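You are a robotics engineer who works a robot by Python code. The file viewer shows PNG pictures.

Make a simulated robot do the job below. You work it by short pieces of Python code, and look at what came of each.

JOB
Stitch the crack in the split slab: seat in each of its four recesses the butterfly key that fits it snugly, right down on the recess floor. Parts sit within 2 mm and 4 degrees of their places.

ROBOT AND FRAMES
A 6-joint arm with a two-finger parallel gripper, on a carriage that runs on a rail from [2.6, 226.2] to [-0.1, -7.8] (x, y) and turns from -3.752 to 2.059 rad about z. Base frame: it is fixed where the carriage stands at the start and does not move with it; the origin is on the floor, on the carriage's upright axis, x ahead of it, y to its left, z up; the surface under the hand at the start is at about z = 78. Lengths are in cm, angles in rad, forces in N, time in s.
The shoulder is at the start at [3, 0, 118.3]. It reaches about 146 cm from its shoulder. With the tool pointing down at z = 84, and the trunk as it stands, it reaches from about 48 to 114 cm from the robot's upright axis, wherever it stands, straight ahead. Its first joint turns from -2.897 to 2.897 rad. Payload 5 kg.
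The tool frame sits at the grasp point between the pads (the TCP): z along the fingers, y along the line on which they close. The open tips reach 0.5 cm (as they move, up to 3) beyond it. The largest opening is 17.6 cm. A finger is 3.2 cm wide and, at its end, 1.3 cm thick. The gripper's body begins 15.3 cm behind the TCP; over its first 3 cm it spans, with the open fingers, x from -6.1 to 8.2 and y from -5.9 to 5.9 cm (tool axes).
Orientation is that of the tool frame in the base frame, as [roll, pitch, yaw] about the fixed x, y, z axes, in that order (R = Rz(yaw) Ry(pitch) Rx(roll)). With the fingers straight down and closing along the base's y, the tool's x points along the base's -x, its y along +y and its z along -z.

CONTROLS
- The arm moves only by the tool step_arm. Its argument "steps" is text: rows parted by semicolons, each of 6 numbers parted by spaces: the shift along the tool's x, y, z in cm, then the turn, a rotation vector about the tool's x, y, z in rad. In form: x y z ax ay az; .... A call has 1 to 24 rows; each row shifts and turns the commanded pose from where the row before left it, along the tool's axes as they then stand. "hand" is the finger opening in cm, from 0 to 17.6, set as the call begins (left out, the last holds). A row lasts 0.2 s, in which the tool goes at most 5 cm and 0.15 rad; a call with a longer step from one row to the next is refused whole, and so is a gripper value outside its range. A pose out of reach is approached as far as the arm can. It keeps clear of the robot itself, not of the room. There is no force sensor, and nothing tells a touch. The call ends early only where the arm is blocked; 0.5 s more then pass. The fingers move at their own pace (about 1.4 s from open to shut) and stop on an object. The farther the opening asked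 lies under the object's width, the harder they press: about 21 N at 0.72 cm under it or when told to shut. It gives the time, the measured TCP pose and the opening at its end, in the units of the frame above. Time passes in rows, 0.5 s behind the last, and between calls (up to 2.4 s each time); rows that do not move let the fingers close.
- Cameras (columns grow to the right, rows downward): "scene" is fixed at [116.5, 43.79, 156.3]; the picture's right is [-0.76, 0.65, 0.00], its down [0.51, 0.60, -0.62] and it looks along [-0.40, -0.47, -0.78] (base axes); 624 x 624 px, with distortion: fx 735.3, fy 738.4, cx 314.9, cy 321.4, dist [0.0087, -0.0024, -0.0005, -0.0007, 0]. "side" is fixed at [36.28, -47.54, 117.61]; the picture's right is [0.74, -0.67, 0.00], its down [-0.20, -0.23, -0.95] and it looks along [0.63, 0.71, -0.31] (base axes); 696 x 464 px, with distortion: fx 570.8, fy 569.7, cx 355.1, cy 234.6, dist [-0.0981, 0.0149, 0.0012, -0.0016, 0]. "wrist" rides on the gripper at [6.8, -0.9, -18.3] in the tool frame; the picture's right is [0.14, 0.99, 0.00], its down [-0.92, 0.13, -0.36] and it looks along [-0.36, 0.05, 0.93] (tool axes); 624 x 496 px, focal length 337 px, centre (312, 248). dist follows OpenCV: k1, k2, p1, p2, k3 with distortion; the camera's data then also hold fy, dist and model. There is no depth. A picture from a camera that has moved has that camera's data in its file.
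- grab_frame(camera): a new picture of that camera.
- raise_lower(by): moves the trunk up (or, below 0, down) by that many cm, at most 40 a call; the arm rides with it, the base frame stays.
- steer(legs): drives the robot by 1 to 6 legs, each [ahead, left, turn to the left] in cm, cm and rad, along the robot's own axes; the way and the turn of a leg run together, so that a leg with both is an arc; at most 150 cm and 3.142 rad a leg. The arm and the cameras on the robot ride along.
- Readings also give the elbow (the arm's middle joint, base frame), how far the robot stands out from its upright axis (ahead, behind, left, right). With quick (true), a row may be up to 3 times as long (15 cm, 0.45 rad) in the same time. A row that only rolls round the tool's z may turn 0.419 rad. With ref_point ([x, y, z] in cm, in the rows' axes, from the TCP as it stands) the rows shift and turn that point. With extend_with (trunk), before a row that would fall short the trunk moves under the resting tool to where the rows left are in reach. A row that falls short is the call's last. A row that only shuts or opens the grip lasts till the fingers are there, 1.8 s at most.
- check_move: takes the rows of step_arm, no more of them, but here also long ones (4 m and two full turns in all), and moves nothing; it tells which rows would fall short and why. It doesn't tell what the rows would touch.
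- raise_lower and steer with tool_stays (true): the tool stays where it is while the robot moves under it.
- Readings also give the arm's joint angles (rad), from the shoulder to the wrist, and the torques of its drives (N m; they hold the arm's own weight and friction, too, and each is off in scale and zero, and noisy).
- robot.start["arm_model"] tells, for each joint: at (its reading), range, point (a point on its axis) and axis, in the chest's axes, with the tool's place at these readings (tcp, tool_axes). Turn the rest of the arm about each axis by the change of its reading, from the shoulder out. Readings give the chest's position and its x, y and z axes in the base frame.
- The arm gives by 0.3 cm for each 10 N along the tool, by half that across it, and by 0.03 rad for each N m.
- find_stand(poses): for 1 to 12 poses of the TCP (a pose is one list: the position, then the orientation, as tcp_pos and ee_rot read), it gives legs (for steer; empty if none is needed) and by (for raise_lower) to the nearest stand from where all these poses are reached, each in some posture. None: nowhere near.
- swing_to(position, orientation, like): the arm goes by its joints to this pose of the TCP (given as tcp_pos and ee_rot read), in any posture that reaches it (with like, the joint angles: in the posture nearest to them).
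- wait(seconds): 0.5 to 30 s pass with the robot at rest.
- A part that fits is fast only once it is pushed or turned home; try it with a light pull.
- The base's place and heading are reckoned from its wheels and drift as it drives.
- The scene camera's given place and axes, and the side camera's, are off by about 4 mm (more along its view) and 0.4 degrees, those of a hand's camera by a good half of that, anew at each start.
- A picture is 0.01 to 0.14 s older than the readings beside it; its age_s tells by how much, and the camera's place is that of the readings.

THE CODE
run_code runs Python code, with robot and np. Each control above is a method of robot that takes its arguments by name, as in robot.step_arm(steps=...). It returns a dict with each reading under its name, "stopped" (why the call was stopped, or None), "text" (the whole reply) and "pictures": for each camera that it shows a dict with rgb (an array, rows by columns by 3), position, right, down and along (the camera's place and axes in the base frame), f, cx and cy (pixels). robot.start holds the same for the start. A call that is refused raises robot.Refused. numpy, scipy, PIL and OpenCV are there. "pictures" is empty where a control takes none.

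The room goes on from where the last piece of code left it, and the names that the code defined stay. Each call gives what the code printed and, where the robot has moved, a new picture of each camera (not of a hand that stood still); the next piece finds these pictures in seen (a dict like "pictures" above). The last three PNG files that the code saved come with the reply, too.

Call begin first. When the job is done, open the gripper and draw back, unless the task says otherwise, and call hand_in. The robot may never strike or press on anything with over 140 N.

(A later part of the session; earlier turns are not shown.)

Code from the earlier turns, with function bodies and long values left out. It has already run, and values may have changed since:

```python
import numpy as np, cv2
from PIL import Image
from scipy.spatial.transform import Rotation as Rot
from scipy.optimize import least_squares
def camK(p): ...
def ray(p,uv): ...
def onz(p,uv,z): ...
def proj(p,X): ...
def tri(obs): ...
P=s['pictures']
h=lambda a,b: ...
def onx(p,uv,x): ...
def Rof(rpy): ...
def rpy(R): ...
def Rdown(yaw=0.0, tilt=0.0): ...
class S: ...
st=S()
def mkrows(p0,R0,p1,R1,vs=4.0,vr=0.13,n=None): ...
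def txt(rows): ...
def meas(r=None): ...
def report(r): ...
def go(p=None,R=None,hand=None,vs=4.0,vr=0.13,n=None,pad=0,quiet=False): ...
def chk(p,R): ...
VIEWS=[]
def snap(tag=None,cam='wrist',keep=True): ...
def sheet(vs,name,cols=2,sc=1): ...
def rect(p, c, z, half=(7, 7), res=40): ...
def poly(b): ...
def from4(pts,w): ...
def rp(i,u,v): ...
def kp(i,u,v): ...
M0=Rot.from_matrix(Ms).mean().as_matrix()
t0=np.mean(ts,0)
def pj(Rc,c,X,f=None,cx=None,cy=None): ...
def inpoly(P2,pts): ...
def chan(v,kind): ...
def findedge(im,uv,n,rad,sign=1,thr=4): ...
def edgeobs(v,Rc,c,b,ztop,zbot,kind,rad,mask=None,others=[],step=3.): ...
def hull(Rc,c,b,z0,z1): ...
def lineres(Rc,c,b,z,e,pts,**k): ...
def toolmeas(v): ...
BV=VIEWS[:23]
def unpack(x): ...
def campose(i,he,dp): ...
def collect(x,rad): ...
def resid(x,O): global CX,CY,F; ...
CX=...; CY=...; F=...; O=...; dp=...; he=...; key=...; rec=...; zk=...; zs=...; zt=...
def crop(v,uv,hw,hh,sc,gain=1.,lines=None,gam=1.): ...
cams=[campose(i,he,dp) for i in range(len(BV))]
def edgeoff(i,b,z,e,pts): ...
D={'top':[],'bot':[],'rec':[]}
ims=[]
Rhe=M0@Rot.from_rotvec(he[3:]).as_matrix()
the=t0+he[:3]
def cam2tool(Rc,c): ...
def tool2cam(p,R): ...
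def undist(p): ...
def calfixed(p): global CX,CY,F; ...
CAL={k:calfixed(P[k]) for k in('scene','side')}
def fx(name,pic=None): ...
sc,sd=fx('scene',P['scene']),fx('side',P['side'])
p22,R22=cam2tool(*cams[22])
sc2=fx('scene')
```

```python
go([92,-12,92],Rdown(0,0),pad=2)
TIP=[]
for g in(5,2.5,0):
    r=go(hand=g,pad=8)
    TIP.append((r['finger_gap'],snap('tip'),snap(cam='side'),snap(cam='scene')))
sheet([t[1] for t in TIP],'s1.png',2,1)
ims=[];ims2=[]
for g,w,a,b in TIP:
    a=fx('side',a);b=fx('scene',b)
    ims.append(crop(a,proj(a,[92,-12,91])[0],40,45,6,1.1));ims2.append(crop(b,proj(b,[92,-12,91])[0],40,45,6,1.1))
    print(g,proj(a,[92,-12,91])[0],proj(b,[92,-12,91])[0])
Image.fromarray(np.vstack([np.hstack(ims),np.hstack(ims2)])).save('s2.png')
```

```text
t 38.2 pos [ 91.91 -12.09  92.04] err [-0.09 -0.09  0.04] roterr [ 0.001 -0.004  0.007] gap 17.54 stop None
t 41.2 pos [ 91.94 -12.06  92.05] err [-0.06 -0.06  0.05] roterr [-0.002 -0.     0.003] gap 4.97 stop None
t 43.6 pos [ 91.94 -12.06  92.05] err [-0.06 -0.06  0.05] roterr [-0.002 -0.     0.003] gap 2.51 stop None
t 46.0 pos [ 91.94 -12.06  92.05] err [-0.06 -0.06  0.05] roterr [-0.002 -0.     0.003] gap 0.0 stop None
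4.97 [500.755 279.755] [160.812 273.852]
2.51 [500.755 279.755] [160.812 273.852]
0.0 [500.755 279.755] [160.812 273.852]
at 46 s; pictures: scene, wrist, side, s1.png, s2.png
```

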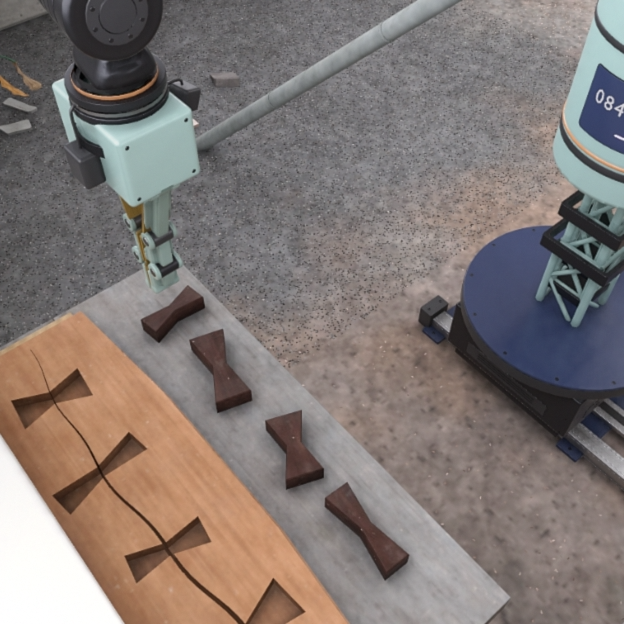

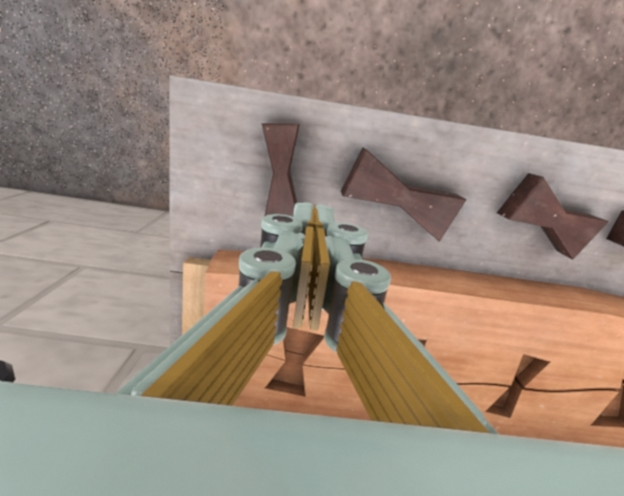

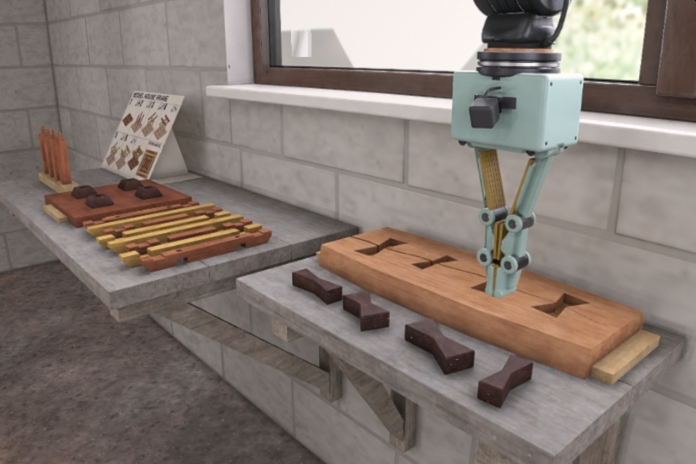

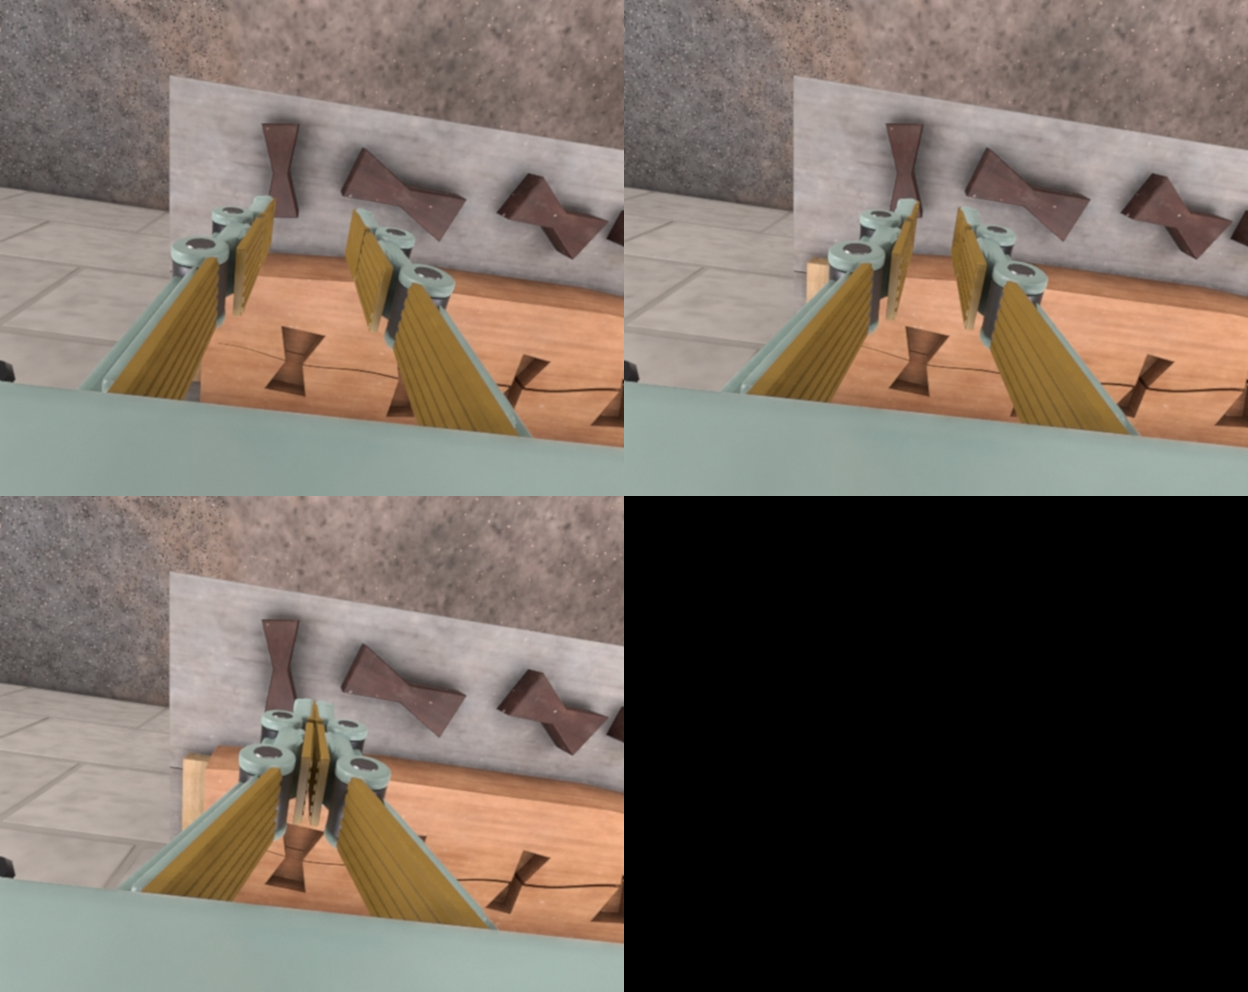

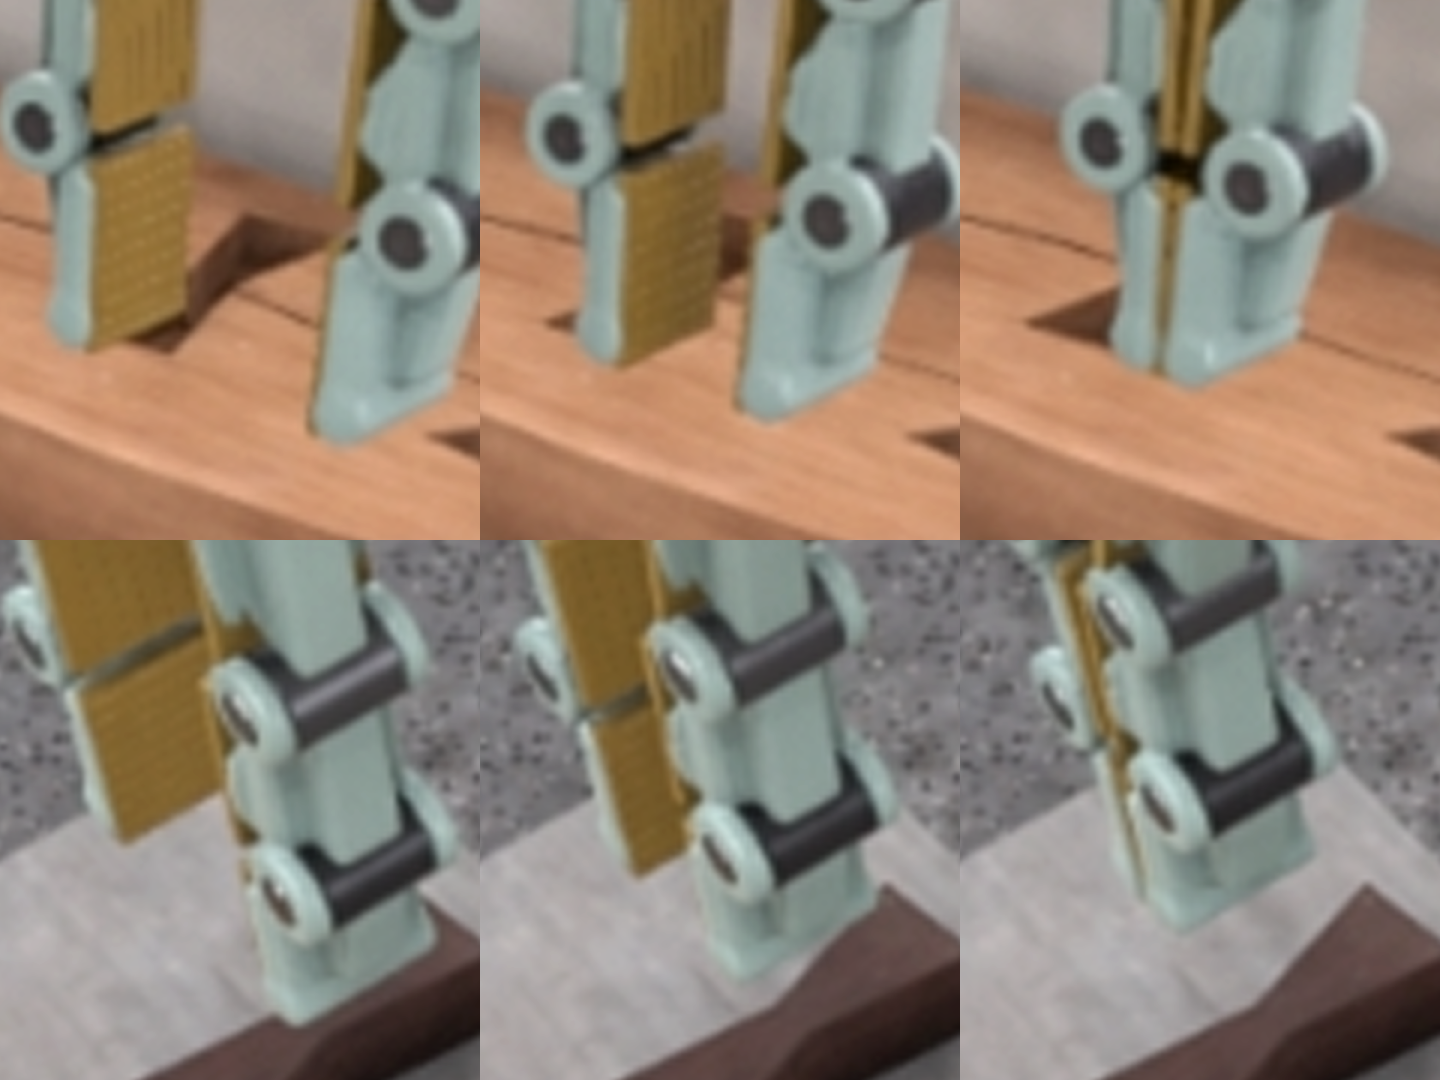

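```python
def ony(p,uv,y):
    c,v=ray(p,uv); t=(y-c[1])/v[:,1]; return c+v*t[:,None]
def locate(v,Rc=None,c=None,keys=(0,1,2,3),recs=(0,1,2,3),mask=None,extra=[],rads=(4,2),show=False):
    p,R=toolmeas(v);Rc0,c0=tool2cam(p,R);y=np.zeros(6)
    def cam(y): return tool2cam(p+y[:3],Rot.from_rotvec(y[3:]).as_matrix()@R)
    for rad in rads:
        Rc,c=cam(y);OO=[]
        for j in recs:
            for e,bot,pts in edgeobs(v,Rc,c,rec[j],zs,zs,'r',rad,mask=mask,step=2.): OO.append((rec[j],zs,e,pts))
        for j in keys:
            oth=[hull(Rc,c,key[k],zk,zt) for k in keys if k!=j]
            for e,bot,pts in edgeobs(v,Rc,c,key[j],zk,zt,'k',rad,others=oth,mask=mask,step=2.): OO.append((key[j],zt if bot else zk,e,pts))
        def rs(y):
            Rc,c=cam(y)
            return np.r_[np.concatenate([lineres(Rc,c,b,z,e,pts) for b,z,e,pts in OO])/.4,y[:3]/.05,y[3:]/.001]
        so=least_squares(rs,y,loss='cauchy',x_scale=[.05]*3+[.001]*3);y=so.x
    cov=np.linalg.inv(so.jac.T@so.jac)
    if show: print('loc n',len(so.fun)-6,'med',np.round(np.median(abs(so.fun[:-6]))*.4,3),'dy',y,'sd',np.sqrt(np.diag(cov))[:3])
    return p+y[:3],Rot.from_rotvec(y[3:]).as_matrix()@R
def fmask(v):
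    hsv=cv2.cvtColor(v['rgb'],cv2.COLOR_RGB2HSV).astype(int)
    H,S_,V=hsv[...,0],hsv[...,1],hsv[...,2]
    m=(((H>=17)&(H<=30)&(S_>110))|((H>45)&(H<100)&(S_>18))).astype(np.uint8)
    m=cv2.morphologyEx(m,cv2.MORPH_OPEN,np.ones((2,2)))
    m=cv2.morphologyEx(m,cv2.MORPH_CLOSE,np.ones((15,15)))
    return cv2.dilate(m,np.ones((9,9)))
pt,Rt=locate(TIP[1][1],mask=fmask(TIP[1][1]),show=True);print(pt)
for (g,w,a,b),us,uc in zip(TIP,[(90,353),(142,368),(200,375)],[(122,845-540),(158,880-540),(182,900-540)]):
    X=ony(fx('side',a),[(460+(us[0]-2.5)/6,234+(us[1]-2.5)/6)],pt[1]+g/2)[0]
    X2=ony(fx('scene',b),[(120+(uc[0]-2.5)/6,228+(uc[1]-2.5)/6)],pt[1]-g/2)[0]
    print(g,Rt.T@(X-pt),Rt.T@(X2-pt))
w=TIP[1][1];Rc,c=tool2cam(pt,Rt)
Ls=[(pj(Rc,c,pt+np.array([[1.6,yy,2.9],[-1.6,yy,2.9],[-1.6,yy,-1],[1.6,yy,-1]])@Rt.T),(255,0,0)) for yy in(-1.25,1.25)]
Image.fromarray(crop(w,(312,250),80,70,7,1.1,Ls)).save('s1.png')
im=w['rgb'].copy();im[fmask(w)>0]//=2;Image.fromarray(im).save('s2.png')
```

```text
loc n 507 med 0.111 dy [ 0.043 -0.013 -0.046 -0.    -0.002 -0.001] sd [0.009 0.006 0.011]
[ 91.953 -12.052  91.922]
4.97 [1.714 2.494 2.846] [-1.682 -2.48   2.717]
2.51 [1.626 1.264 2.806] [-1.63  -1.25   2.742]
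0.0 [1.429 0.008 2.609] [-1.762  0.003  2.144]
at 46 s; pictures: s1.png, s2.png
```

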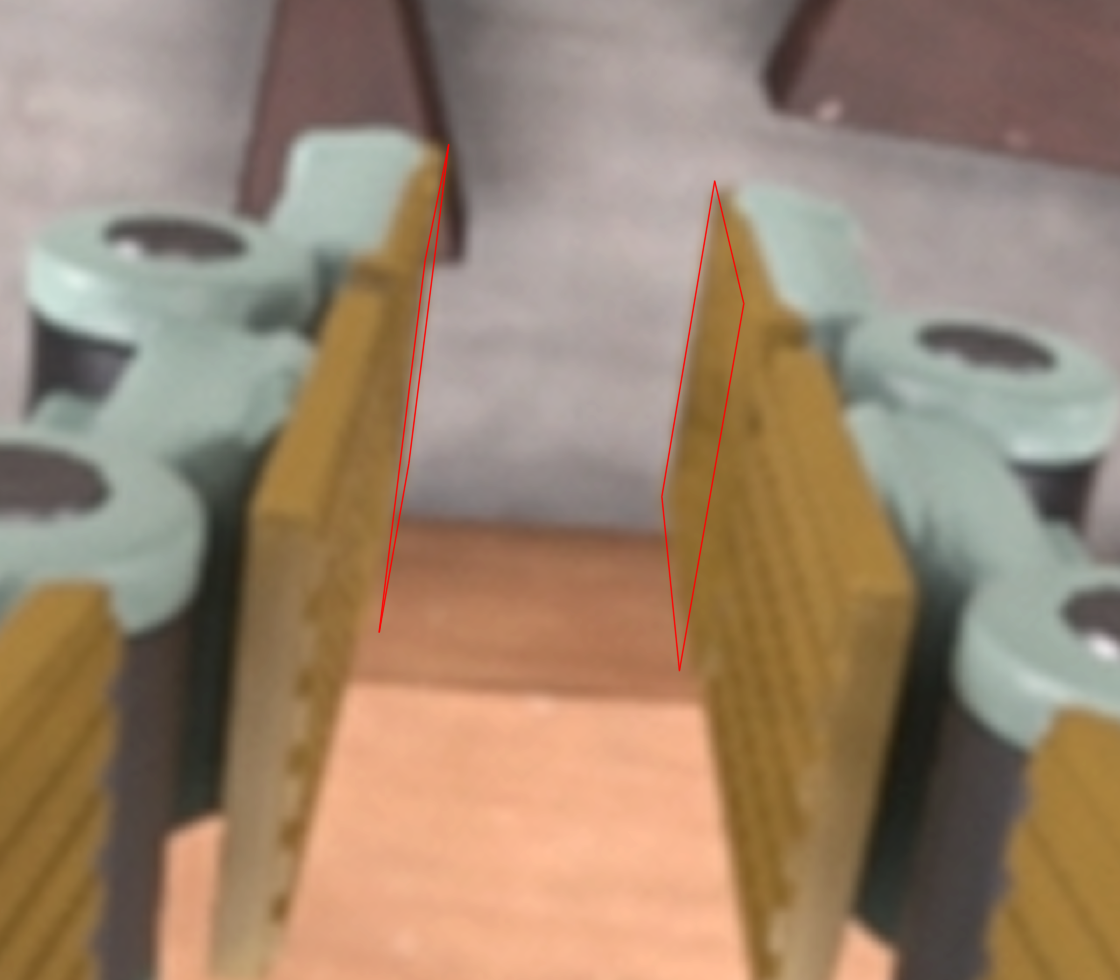

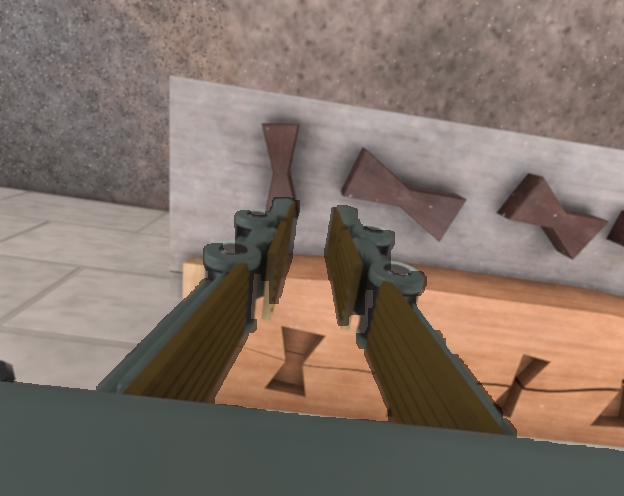

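```python
TILT=-0.087; OV=1.15; TIPZ=2.8
remaining=[0,1,2,3]; empty=[0,1,2,3]
def grasp_pose(b,ztop,up=0.):
    R=Rdown(b[2],TILT)
    return np.array([b[0],b[1],ztop-OV/2+up])-R@np.array([0,0,TIPZ-OV/2]),R
def where(show=False,**k):
    v=snap('w')
    p,R=locate(v,keys=tuple(remaining),recs=tuple(empty),mask=fmask(v),show=show,**k);v['fit']=(p,R)
    return p,R
def err(pt,Rt,p,R):
    # error at the fingertip
    tip=np.array([0,0,TIPZ]);return (pt+Rt@tip)-(p+R@tip),Rot.from_matrix(Rt@R.T).as_rotvec()
def nudge(dp_,dr,pad=3,**k):
    tip=np.array([0,0,TIPZ]);R=Rot.from_rotvec(dr).as_matrix()@st.R
    return go(st.p+st.R@tip+dp_-R@tip,R,pad=pad,quiet=True,**k)
def servo(pt,Rt,n=4,tol=.03,gain=1.):
    for i in range(n+1):
        p,R=where();e,er=err(pt,Rt,p,R);print('  err',e,'mrad',er*1000)
        if i==n or (abs(e[:2]).max()<tol and abs(e[2])<2*tol and abs(er).max()<.004): break
        nudge(e*gain,er*gain)
    return p,R
pg,Rg=grasp_pose(key[0],zk,2.0)
go(pg+[0,0,3],Rg,hand=4.6,pad=2)
go(pg,Rg,vs=1.5,pad=3)
where(True)
servo(pg,Rg,n=5,tol=.015)
```

```text
t 47.1 pos [ 90.07 -15.43  87.01] err [ 0.069 -0.274  0.002] roterr [0.    0.002 0.001] gap 4.55 stop None
t 48.2 pos [ 90.14 -15.21  84.07] err [ 0.139 -0.054  0.062] roterr [-0.002  0.002  0.001] gap 4.55 stop None
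loc n 345 med 0.183 dy [-0.069 -0.088 -0.089  0.003  0.002 -0.001] sd [0.007 0.005 0.024]
  err [-0.052  0.149 -0.006] mrad [-1.787 -4.34   0.533]
  err [-0.009 -0.02  -0.011] mrad [3.983 3.159 0.119]
  err [ 0.016 -0.037  0.002] mrad [-2.287 -2.829  0.527]
  err [ 0.073  0.042 -0.004] mrad [-1.827 -3.105  0.466]
  err [-0.026 -0.013  0.019] mrad [3.773 3.195 0.146]
  err [ 0.033  0.053 -0.07 ] mrad [-8.691  2.781 -0.099]
at 53 s; pictures: scene, wrist, side
```

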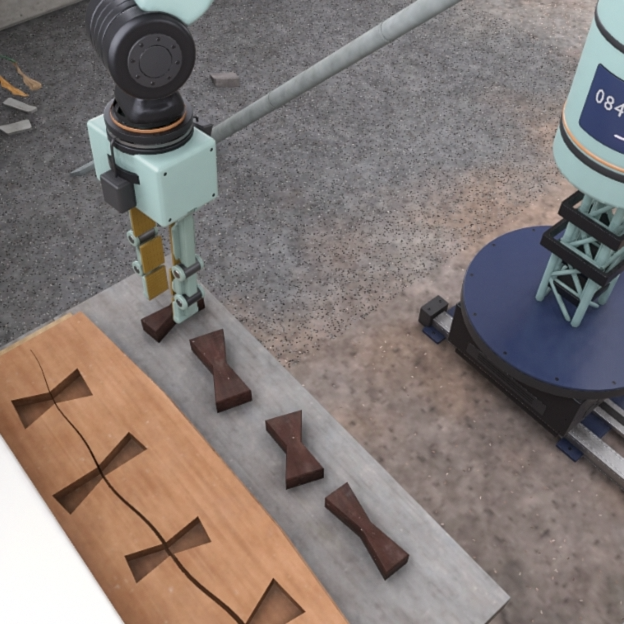

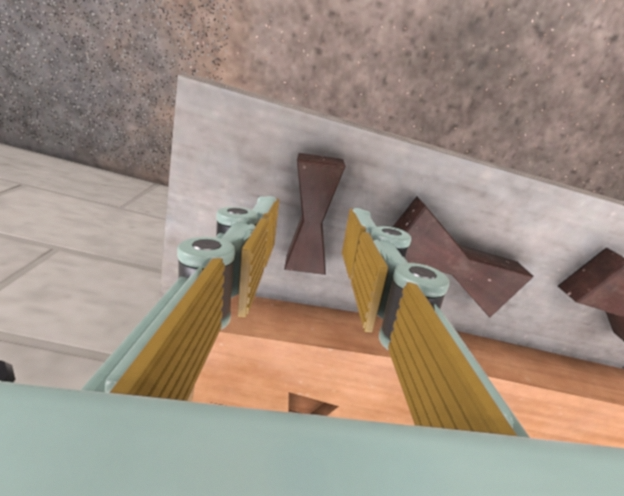

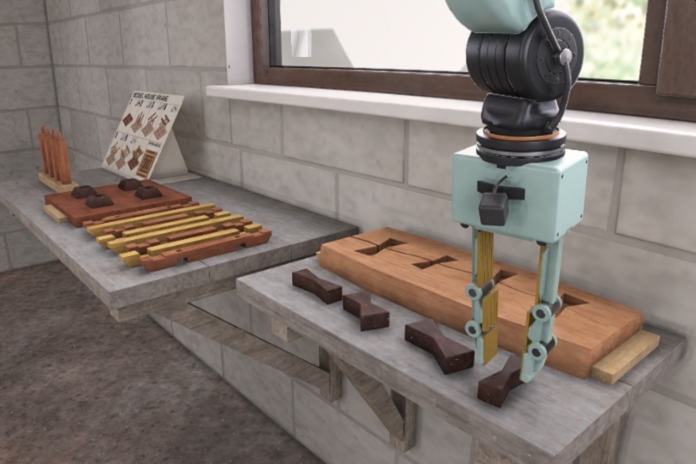

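```python
def show(tag=''):
    p,R=where();e,er=err(st.p,st.R,p,R);print(tag,'true-cmd tip',-e,'mrad',-er*1000,'read',meas()[0]-p, Rot.from_matrix(meas()[1]@R.T).as_rotvec()*1000);return p,R
show('now')
st.last=robot.wait(seconds=1.5);show('wait')
go(st.p,Rg,pad=3,quiet=True);show('Rg')
st.last=robot.wait(seconds=1.5);show('wait')
for d in([.05,0,0],[.05,0,0],[-.05,0,0],[-.05,0,0],[0,.05,0],[0,.05,0],[0,-.05,0],[0,-.05,0],[0,0,.5],[0,0,-.25],[0,0,-.25]):
    go(st.p+d,pad=3,quiet=True);show(d)
```

```text
now true-cmd tip [-0.037 -0.177  0.073] mrad [ 6.838  1.242 -1.727] read [-0.038  0.124  0.   ] [-2.813  0.352  0.523]
wait true-cmd tip [-0.044 -0.163  0.084] mrad [ 6.873  1.415 -1.947] read [-0.041  0.121 -0.001] [-2.848  0.179  0.743]
Rg true-cmd tip [-0.052 -0.163 -0.023] mrad [ 2.229  3.354 -0.522] read [-0.039 -0.022 -0.054] [-4.269  0.433  1.467]
wait true-cmd tip [-0.047 -0.172 -0.022] mrad [ 2.187  3.193 -0.351] read [-0.034 -0.014 -0.056] [-4.228  0.594  1.296]
[0.05, 0, 0] true-cmd tip [-0.098 -0.172 -0.021] mrad [ 2.321  3.268 -0.349] read [-0.033 -0.013 -0.057] [-4.362  0.518  1.294]
[0.05, 0, 0] true-cmd tip [-0.055 -0.168 -0.001] mrad [ 1.822  3.517 -0.149] read [-0.056  0.052  0.093] [-3.863  0.27   1.093]
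[-0.05, 0, 0] true-cmd tip [-0.01  -0.17   0.006] mrad [ 1.657  3.612 -0.325] read [-0.051  0.053  0.086] [-3.698  0.175  1.269]
[-0.05, 0, 0] true-cmd tip [-0.035 -0.101  0.002] mrad [ 1.914  3.216 -0.377] read [0.005 0.015 0.12 ] [-3.955  0.571  1.321]
[0, 0.05, 0] true-cmd tip [-0.036 -0.154 -0.005] mrad [ 1.979  3.245 -0.369] read [0.006 0.018 0.128] [-4.02   0.542  1.313]
[0, 0.05, 0] true-cmd tip [ 0.031 -0.122 -0.011] mrad [1.953 3.555 0.046] read [-0.112  0.056 -0.086] [-3.994  0.232  0.899]
[0, -0.05, 0] true-cmd tip [-0.007 -0.113 -0.054] mrad [ 2.04   3.518 -0.309] read [-0.104  0.058 -0.084] [-4.081  0.269  1.254]
[0, -0.05, 0] true-cmd tip [-0.066 -0.136 -0.065] mrad [ 2.178  2.653 -0.242] read [0.028 0.021 0.047] [-4.22   1.133  1.186]
[0, 0, 0.5] true-cmd tip [-0.061 -0.138 -0.052] mrad [ 1.768  3.683 -0.249] read [0.08  0.042 0.075] [-3.809  0.103  1.193]
[0, 0, -0.25] true-cmd tip [-0.028 -0.168 -0.048] mrad [ 1.95   3.708 -0.146] read [-0.014 -0.018  0.02 ] [-3.991  0.078  1.09 ]
[0, 0, -0.25] true-cmd tip [-0.025 -0.161 -0.068] mrad [ 2.232  2.929 -0.294] read [-0.035  0.075  0.011] [-4.273  0.857  1.238]
at 67 s; pictures: scene, wrist, side
```

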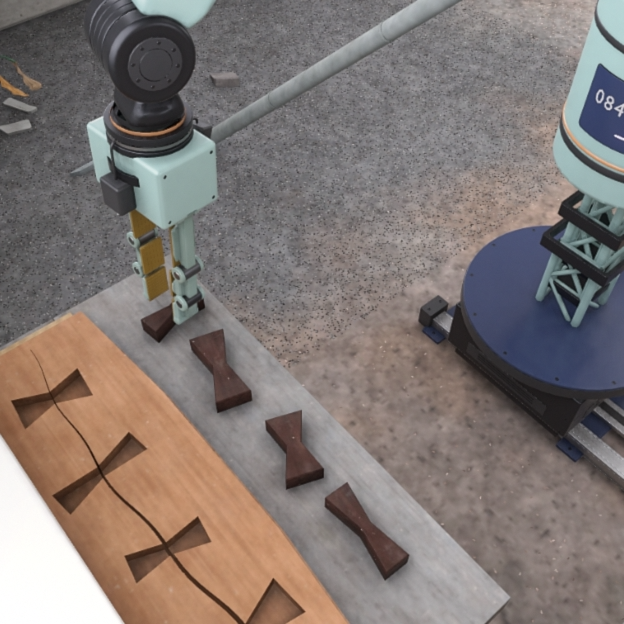

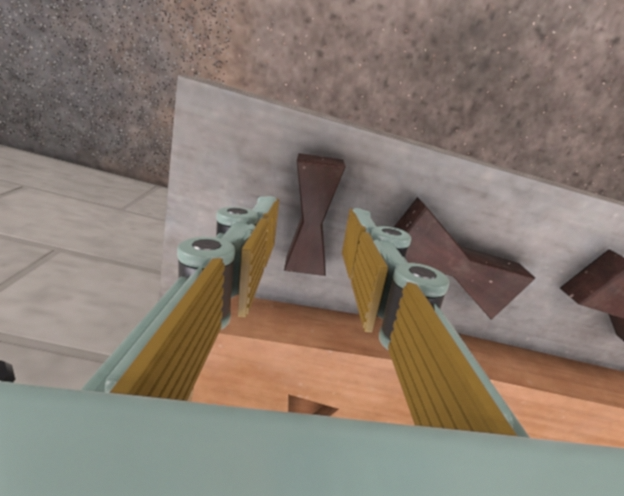

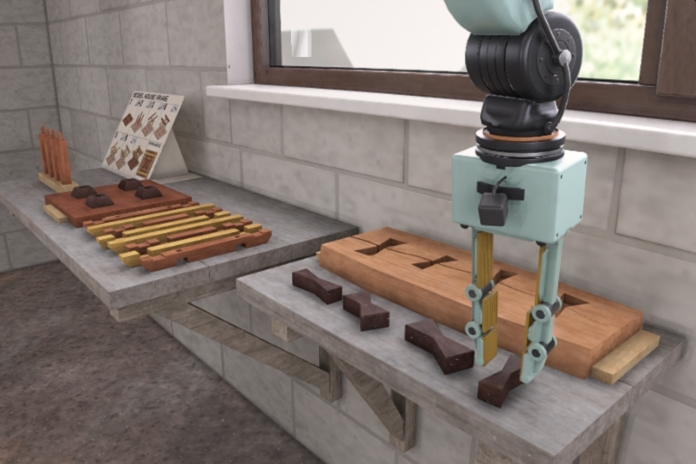

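```python
def path(ps,R=None,hand=None,pad=2):
    # ps: list of positions (or (p,R)), one row each
    rows=[];p0,R0=st.p,st.R
    for q in ps:
        p1,R1=q if isinstance(q,tuple) else (q,R if R is not None else R0)
        rows+=mkrows(p0,R0,np.array(p1,float),R1,n=1);p0,R0=np.array(p1,float),R1
    rows+=[np.zeros(6)]*pad
    assert len(rows)<=24
    r=robot.step_arm(steps=txt(rows),**({} if hand is None else {'hand':hand}));st.last=r
    if r['stopped']:
        print('STOPPED',r['text']); st.p,st.R=meas(r); raise RuntimeError('stopped')
    st.p,st.R=p0.copy(),R0.copy();return r
def nudge(d,dyaw=0.,dr=None,up=.3,piv=None):
    piv=np.array([0,0,TIPZ]) if piv is None else piv
    R=Rot.from_rotvec(np.array([0,0,dyaw]) if dr is None else dr).as_matrix()@st.R
    p=st.p+st.R@piv+d-R@piv
    return path([(p+[0,0,up],R),(p+[0,0,up],R),(p,R)])
def servo(pt,Rt,n=3,tol=.03):
    for i in range(n+1):
        p,R=where();e,er=err(pt,Rt,p,R);print('  err',e,'mrad',er*1000)
        if i==n or (abs(e[:2]).max()<tol and abs(e[2])<2*tol and abs(er[2])<.004): break
        nudge(e,er[2])
    return p,R
servo(pg,Rg)
go(st.p-[0,0,2],vs=.5,pad=2)
pg,Rg=grasp_pose(key[0],zk,0)
p,R=servo(pg,Rg)
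a=fx('side',snap(cam='side'));Image.fromarray(crop(a,proj(a,[*key[0,:2],81])[0],50,45,8,1.3)).save('s1.png')
```

```text
err [0.035 0.043 0.068] mrad [-2.218 -3.015  0.318]
  err [ 0.016 -0.083  0.032] mrad [-1.847 -3.897  0.088]
  err [-0.006  0.031  0.001] mrad [-1.84  -4.073  0.452]
  err [-0.015  0.024 -0.048] mrad [-1.814 -3.862  0.331]
t 71.2 pos [ 90.02 -15.22  82.04] err [-0.015 -0.173 -0.068] roterr [-0.002  0.004  0.   ] gap 4.55 stop None
  err [-0.026  0.012 -0.021] mrad [ 1.546 -3.45   0.837]
at 71 s; pictures: scene, wrist, side, s1.png
```

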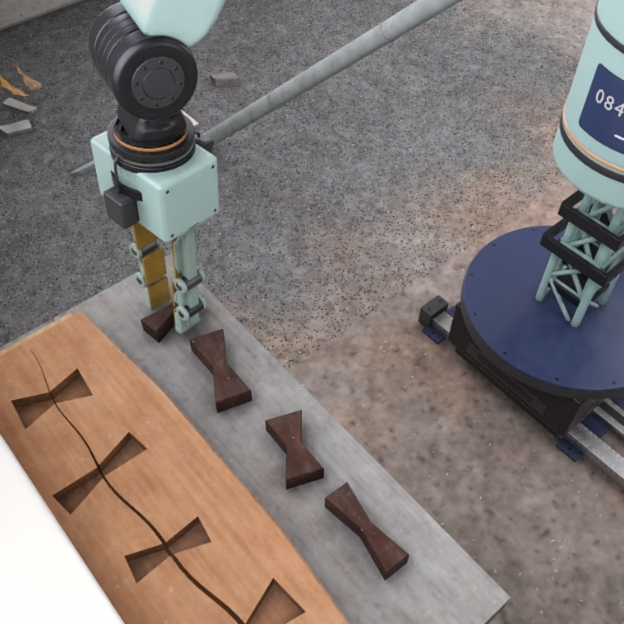

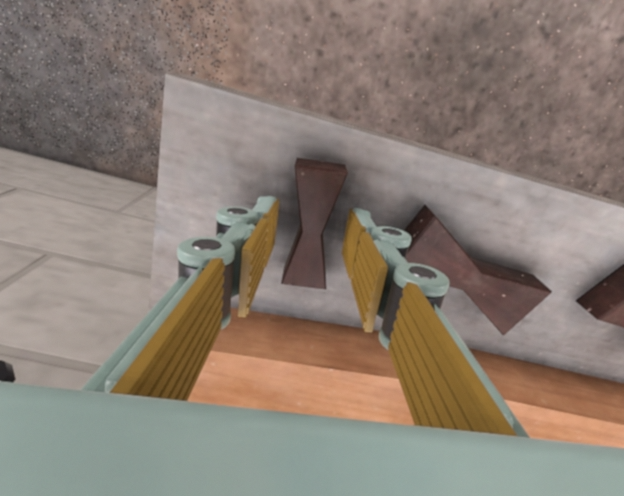

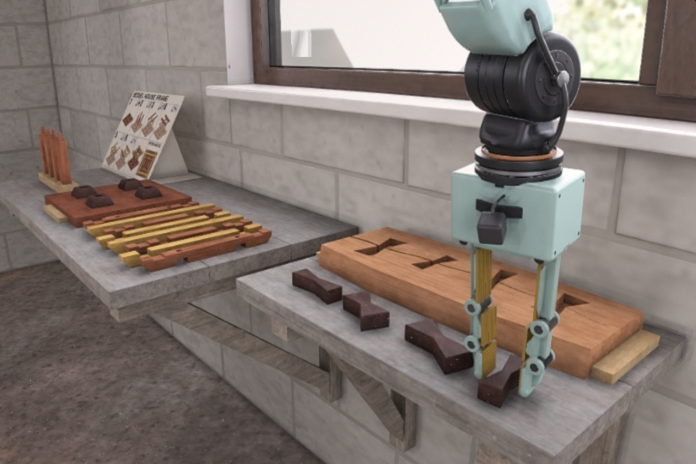

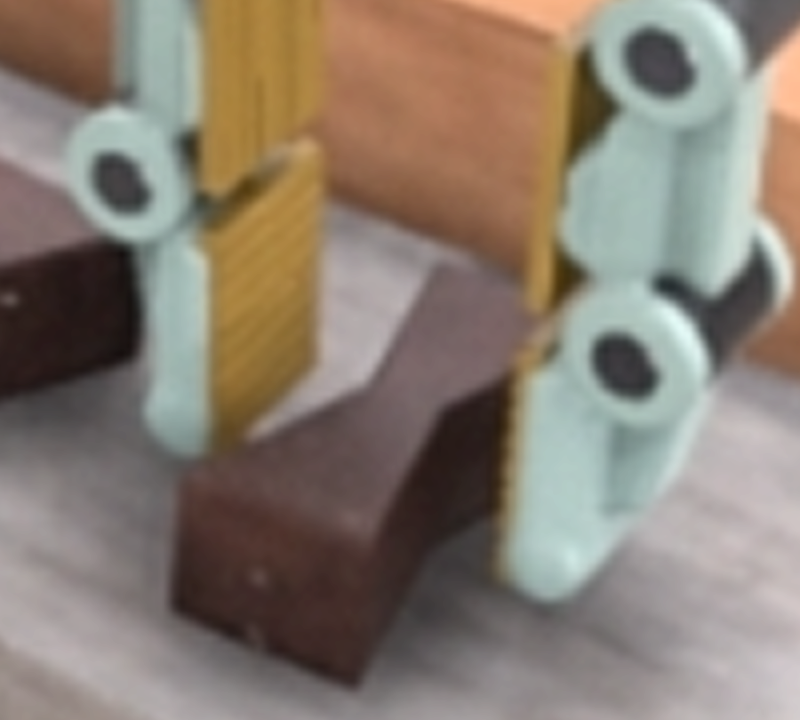

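```python
def hand(g,n=4):
    r=robot.step_arm(steps=txt([np.zeros(6)]*n),hand=g);st.last=r;print('gap',r['finger_gap'],r['stopped']);return r
pre=VIEWS[-1]
hand(2.6);hand(1.2,6)
w=snap('grip')
a=fx('side',snap(cam='side'));Image.fromarray(crop(a,proj(a,[*key[0,:2],81])[0],50,45,8,1.3)).save('s1.png')
Rc,c=tool2cam(*pre['fit'])
Image.fromarray(crop(w,(312,230),70,85,6,1.5,[(pj(Rc,c,np.c_[poly(key[0]),np.full(6,zk)]),(0,255,0))])).save('s2.png')
```

```text
gap 2.54 None
gap 2.11 None
at 74 s; pictures: scene, wrist, side, s1.png, s2.png
```

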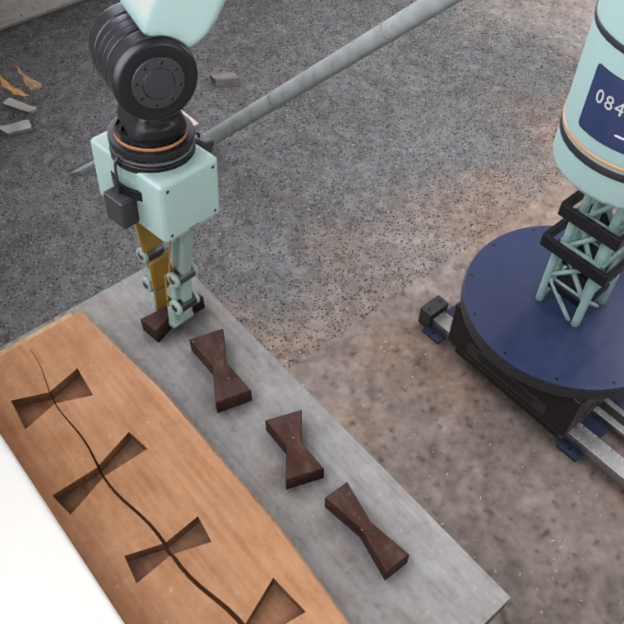

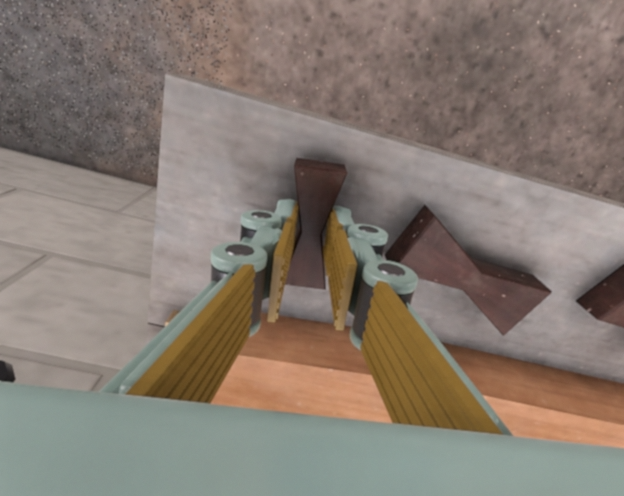

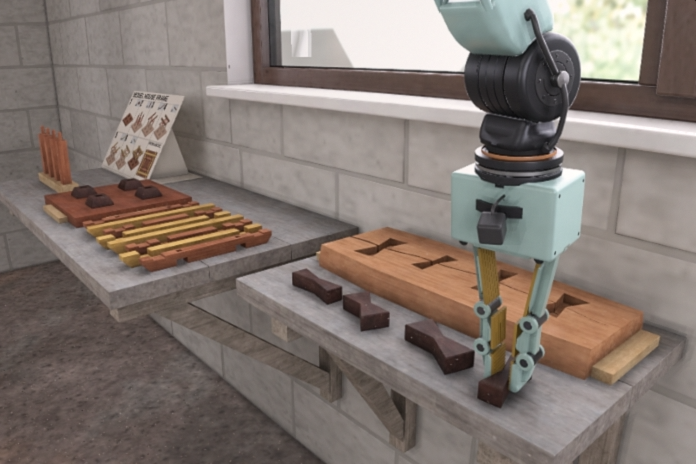

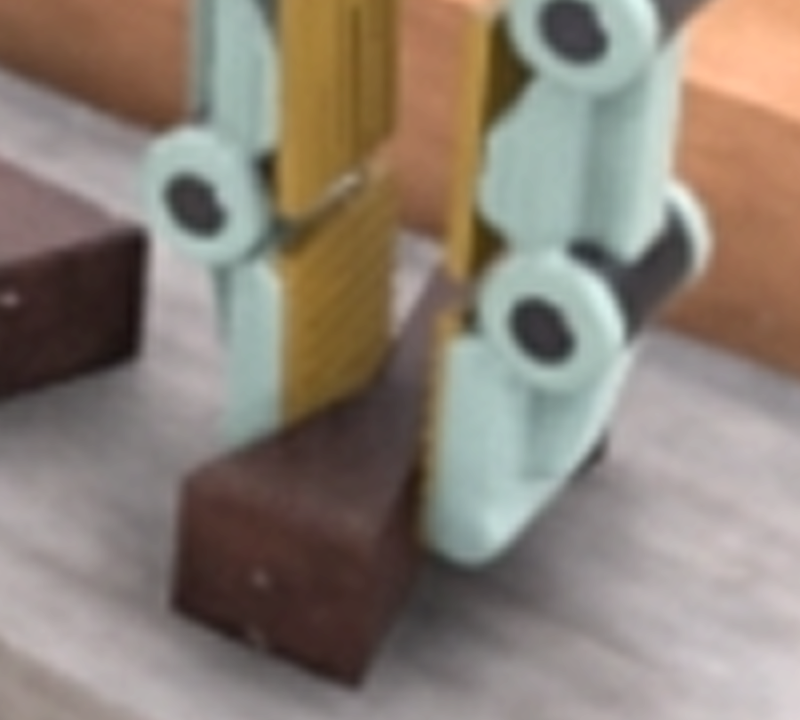

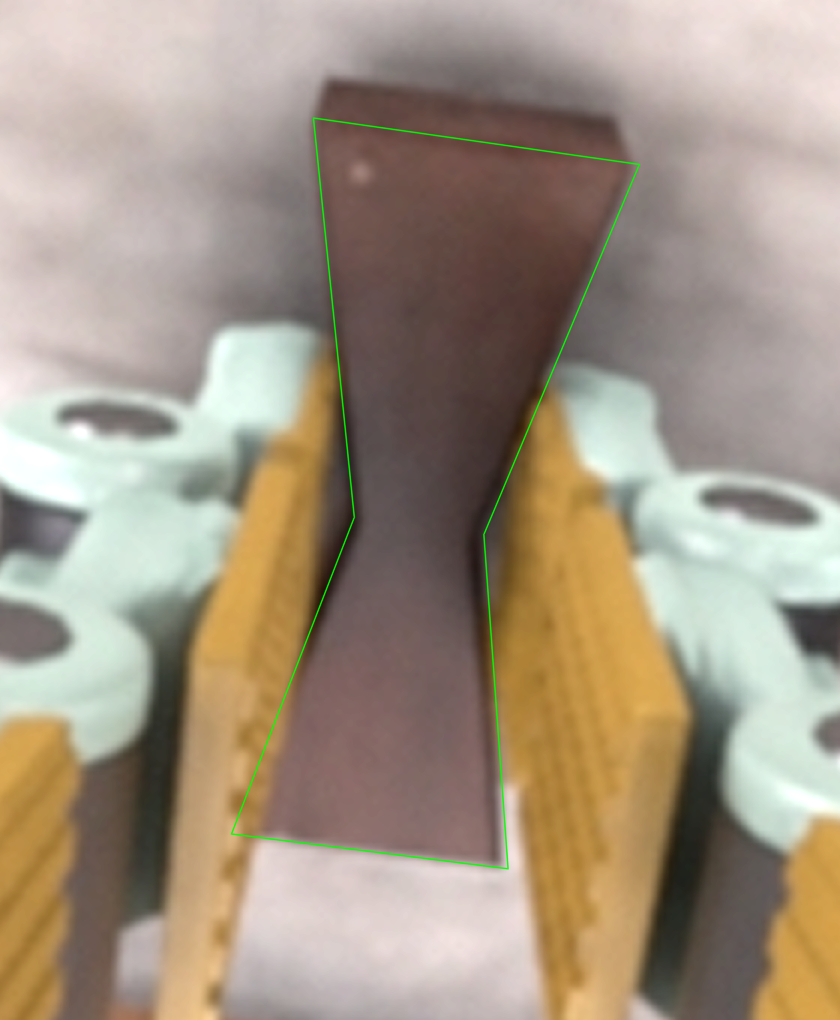

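```python
def keyframe(b,z): return np.array([b[0],b[1],z]),Rot.from_euler('z',b[2]).as_matrix()
def inhand_prior(j,fit):
    pk,Rk=keyframe(key[j],zk);p,R=fit
    return R.T@(pk-p),R.T@Rk
HK=zk-zt
def fmask2(v):
    hsv=cv2.cvtColor(v['rgb'],cv2.COLOR_RGB2HSV).astype(int)
    H,S_,V=hsv[...,0],hsv[...,1],hsv[...,2]
    m=(((H>=17)&(H<=30)&(S_>110))|((H>45)&(H<100)&(S_>18))).astype(np.uint8)
    m=cv2.morphologyEx(m,cv2.MORPH_OPEN,np.ones((2,2)))
    return cv2.dilate(m,np.ones((7,7)))
def fit_inhand(v,j,prior,sig=(.15,.15,.04,.01,.012,.03),show=True):
    # key frame: origin top centre. camera expressed in the key frame
    tk,Rk=prior;b=np.r_[0,0,0,key[j,3:]];y=np.zeros(6);m=fmask2(v)
    def pose(y): return tk+Rk@y[:3],Rk@Rot.from_rotvec(y[3:]).as_matrix()
    def cam(y):
        t,R=pose(y);return R.T@Rhe,R.T@(the-t)
    for rad in(4,2,2):
        Rc,c=cam(y);OO=edgeobs(v,Rc,c,b,0,-HK,'k',rad,mask=m,step=1.5)
        def rs(y):
            Rc,c=cam(y)
            return np.r_[np.concatenate([lineres(Rc,c,b,-HK if bot else 0,e,pts) for e,bot,pts in OO])/.4,y/np.array(sig)]
        so=least_squares(rs,y,loss='cauchy',x_scale=np.array(sig));y=so.x
    Rc,c=cam(y)
    if show: print('inhand dy',y,[(e,len(pts),np.round(np.median(lineres(Rc,c,b,-HK if bot else 0,e,pts)),2)) for e,bot,pts in OO])
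    v['ih']=[(pj(Rc,c,np.c_[poly(b),np.zeros(6)]),(0,255,0)),(pj(Rc,c,np.c_[poly(b),np.full(6,-HK)])[2:4],(255,255,0))]
    return pose(y)
J=0;IH0=inhand_prior(0,pre['fit']);print(IH0)
fit_inhand(pre,0,IH0);IH=fit_inhand(w,0,IH0)
remaining.remove(0)
go(st.p+[0,0,1],vs=.5);go(st.p+[0,0,6],vs=2,pad=2)
w2=snap('held');IH=fit_inhand(w2,0,IH0)
Image.fromarray(crop(w2,(312,230),70,85,6,1.,w2['ih'])).save('s2.png')
```

```text
(array([-0.019,  0.014,  1.671]), array([[-0.997,  0.001, -0.083],
       [ 0.001,  1.   , -0.001],
       [ 0.083, -0.001, -0.997]]))
inhand dy [ 0.035 -0.006  0.04   0.001  0.027  0.003] [(0, 26, np.float64(0.17)), (1, 35, np.float64(-0.17)), (2, 29, np.float64(-0.08)), (3, 31, np.float64(-0.14)), (4, 29, np.float64(0.18)), (5, 26, np.float64(0.03))]
inhand dy [ 0.016 -0.05  -0.02  -0.003  0.    -0.003] [(0, 8, np.float64(0.05)), (1, 25, np.float64(-0.02)), (2, 28, np.float64(-0.01)), (3, 21, np.float64(0.01)), (5, 22, np.float64(0.01))]
t 74.9 pos [ 90.16 -15.08  83.14] err [ 0.125 -0.033  0.032] roterr [-0.002  0.006  0.   ] gap 2.11 stop None
t 76.0 pos [ 90.06 -15.11  88.99] err [ 0.025 -0.063 -0.118] roterr [-0.     0.006  0.   ] gap 2.11 stop None
inhand dy [ 0.005 -0.053 -0.101 -0.001 -0.029 -0.006] [(0, 9, np.float64(-0.02)), (1, 29, np.float64(0.02)), (2, 28, np.float64(0.02)), (3, 23, np.float64(0.03)), (5, 21, np.float64(0.01))]
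at 76 s; pictures: scene, wrist, side, s2.png
```

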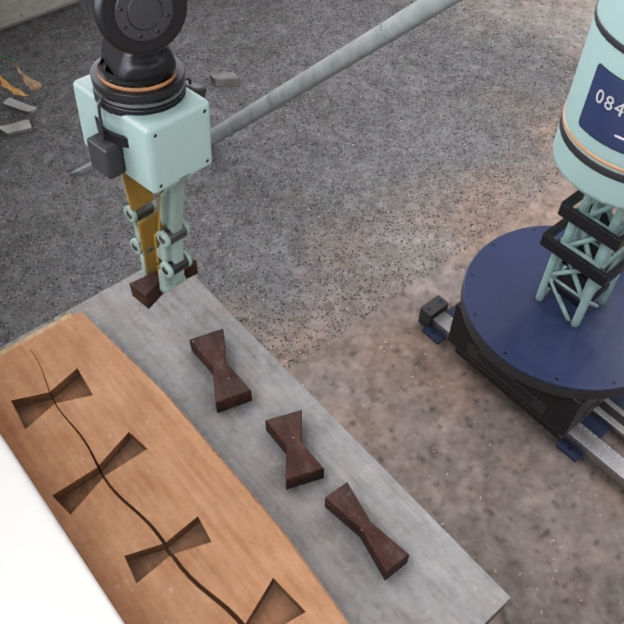

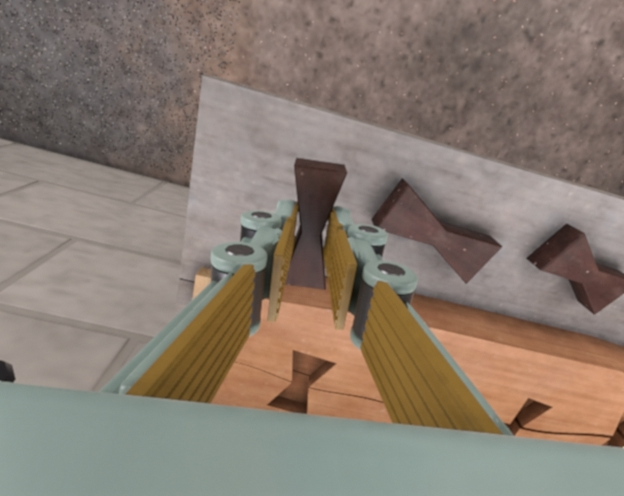

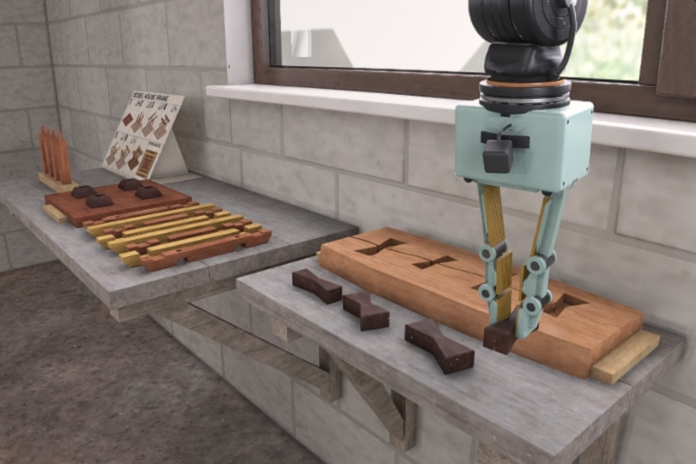

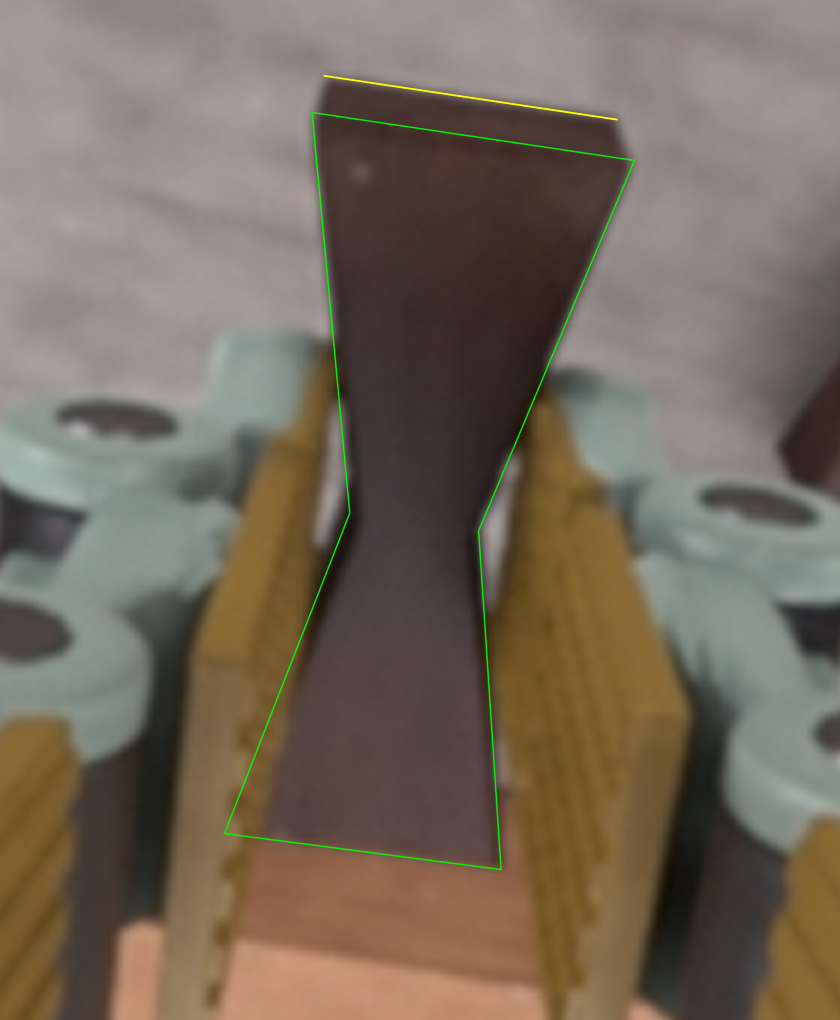

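```python
SIG=(.15,.15,.01,.004,.002,.03)
IH=fit_inhand(w,0,IH0,SIG);_=fit_inhand(w2,0,IH0,SIG)
KH=2.4
def place_pose(r,IH,up):
    # up: key bottom over the slab top
    pk,Rk=keyframe(rec[r],zs+KH+up);R=Rk@IH[1].T
    return pk-R@IH[0],R
def keyerr(r,IH,p,R):
    pk=p+R@IH[0];Rk=R@IH[1];rv=Rot.from_matrix(Rot.from_euler('z',rec[r][2]).as_matrix()@Rk.T).as_rotvec()
    pb=pk-Rk[:,2]*KH
    return np.r_[rec[r][:2]-pb[:2],pb[2]-zs],rv
RI=2
pp,Rp=place_pose(RI,IH,1.0);print(pp)
go([103,pp[1],89],Rp,vs=3,vr=.08)
go(pp+[0,0,1.5],vs=1.5);go(pp,vs=.5,pad=2)
v=snap('hov')
Image.fromarray(crop(v,(312,230),70,85,6,1.,w2['ih'])).save('s2.png')
```

```text
inhand dy [ 0.01  -0.053 -0.006 -0.001  0.    -0.003] [(0, 8, np.float64(0.07)), (1, 25, np.float64(-0.02)), (2, 28, np.float64(0.04)), (3, 21, np.float64(0.02)), (5, 22, np.float64(0.06))]
inhand dy [ 0.005 -0.054 -0.1   -0.    -0.029 -0.006] [(0, 9, np.float64(-0.01)), (1, 29, np.float64(0.02)), (2, 28, np.float64(0.03)), (3, 23, np.float64(0.03)), (5, 21, np.float64(0.02))]
[108.774  12.534  87.238]
t 78.7 pos [103.14  12.54  88.91] err [ 0.14   0.006 -0.09 ] roterr [-0.011  0.002  0.002] gap 2.11 stop None
t 80.0 pos [108.71  12.4   88.77] err [-0.064 -0.134  0.032] roterr [-0.003  0.     0.002] gap 2.11 stop None
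t 81.1 pos [108.65  12.58  87.13] err [-0.124  0.046 -0.108] roterr [-0.002 -0.001  0.002] gap 2.11 stop None
at 81 s; pictures: scene, wrist, side, s2.png
```

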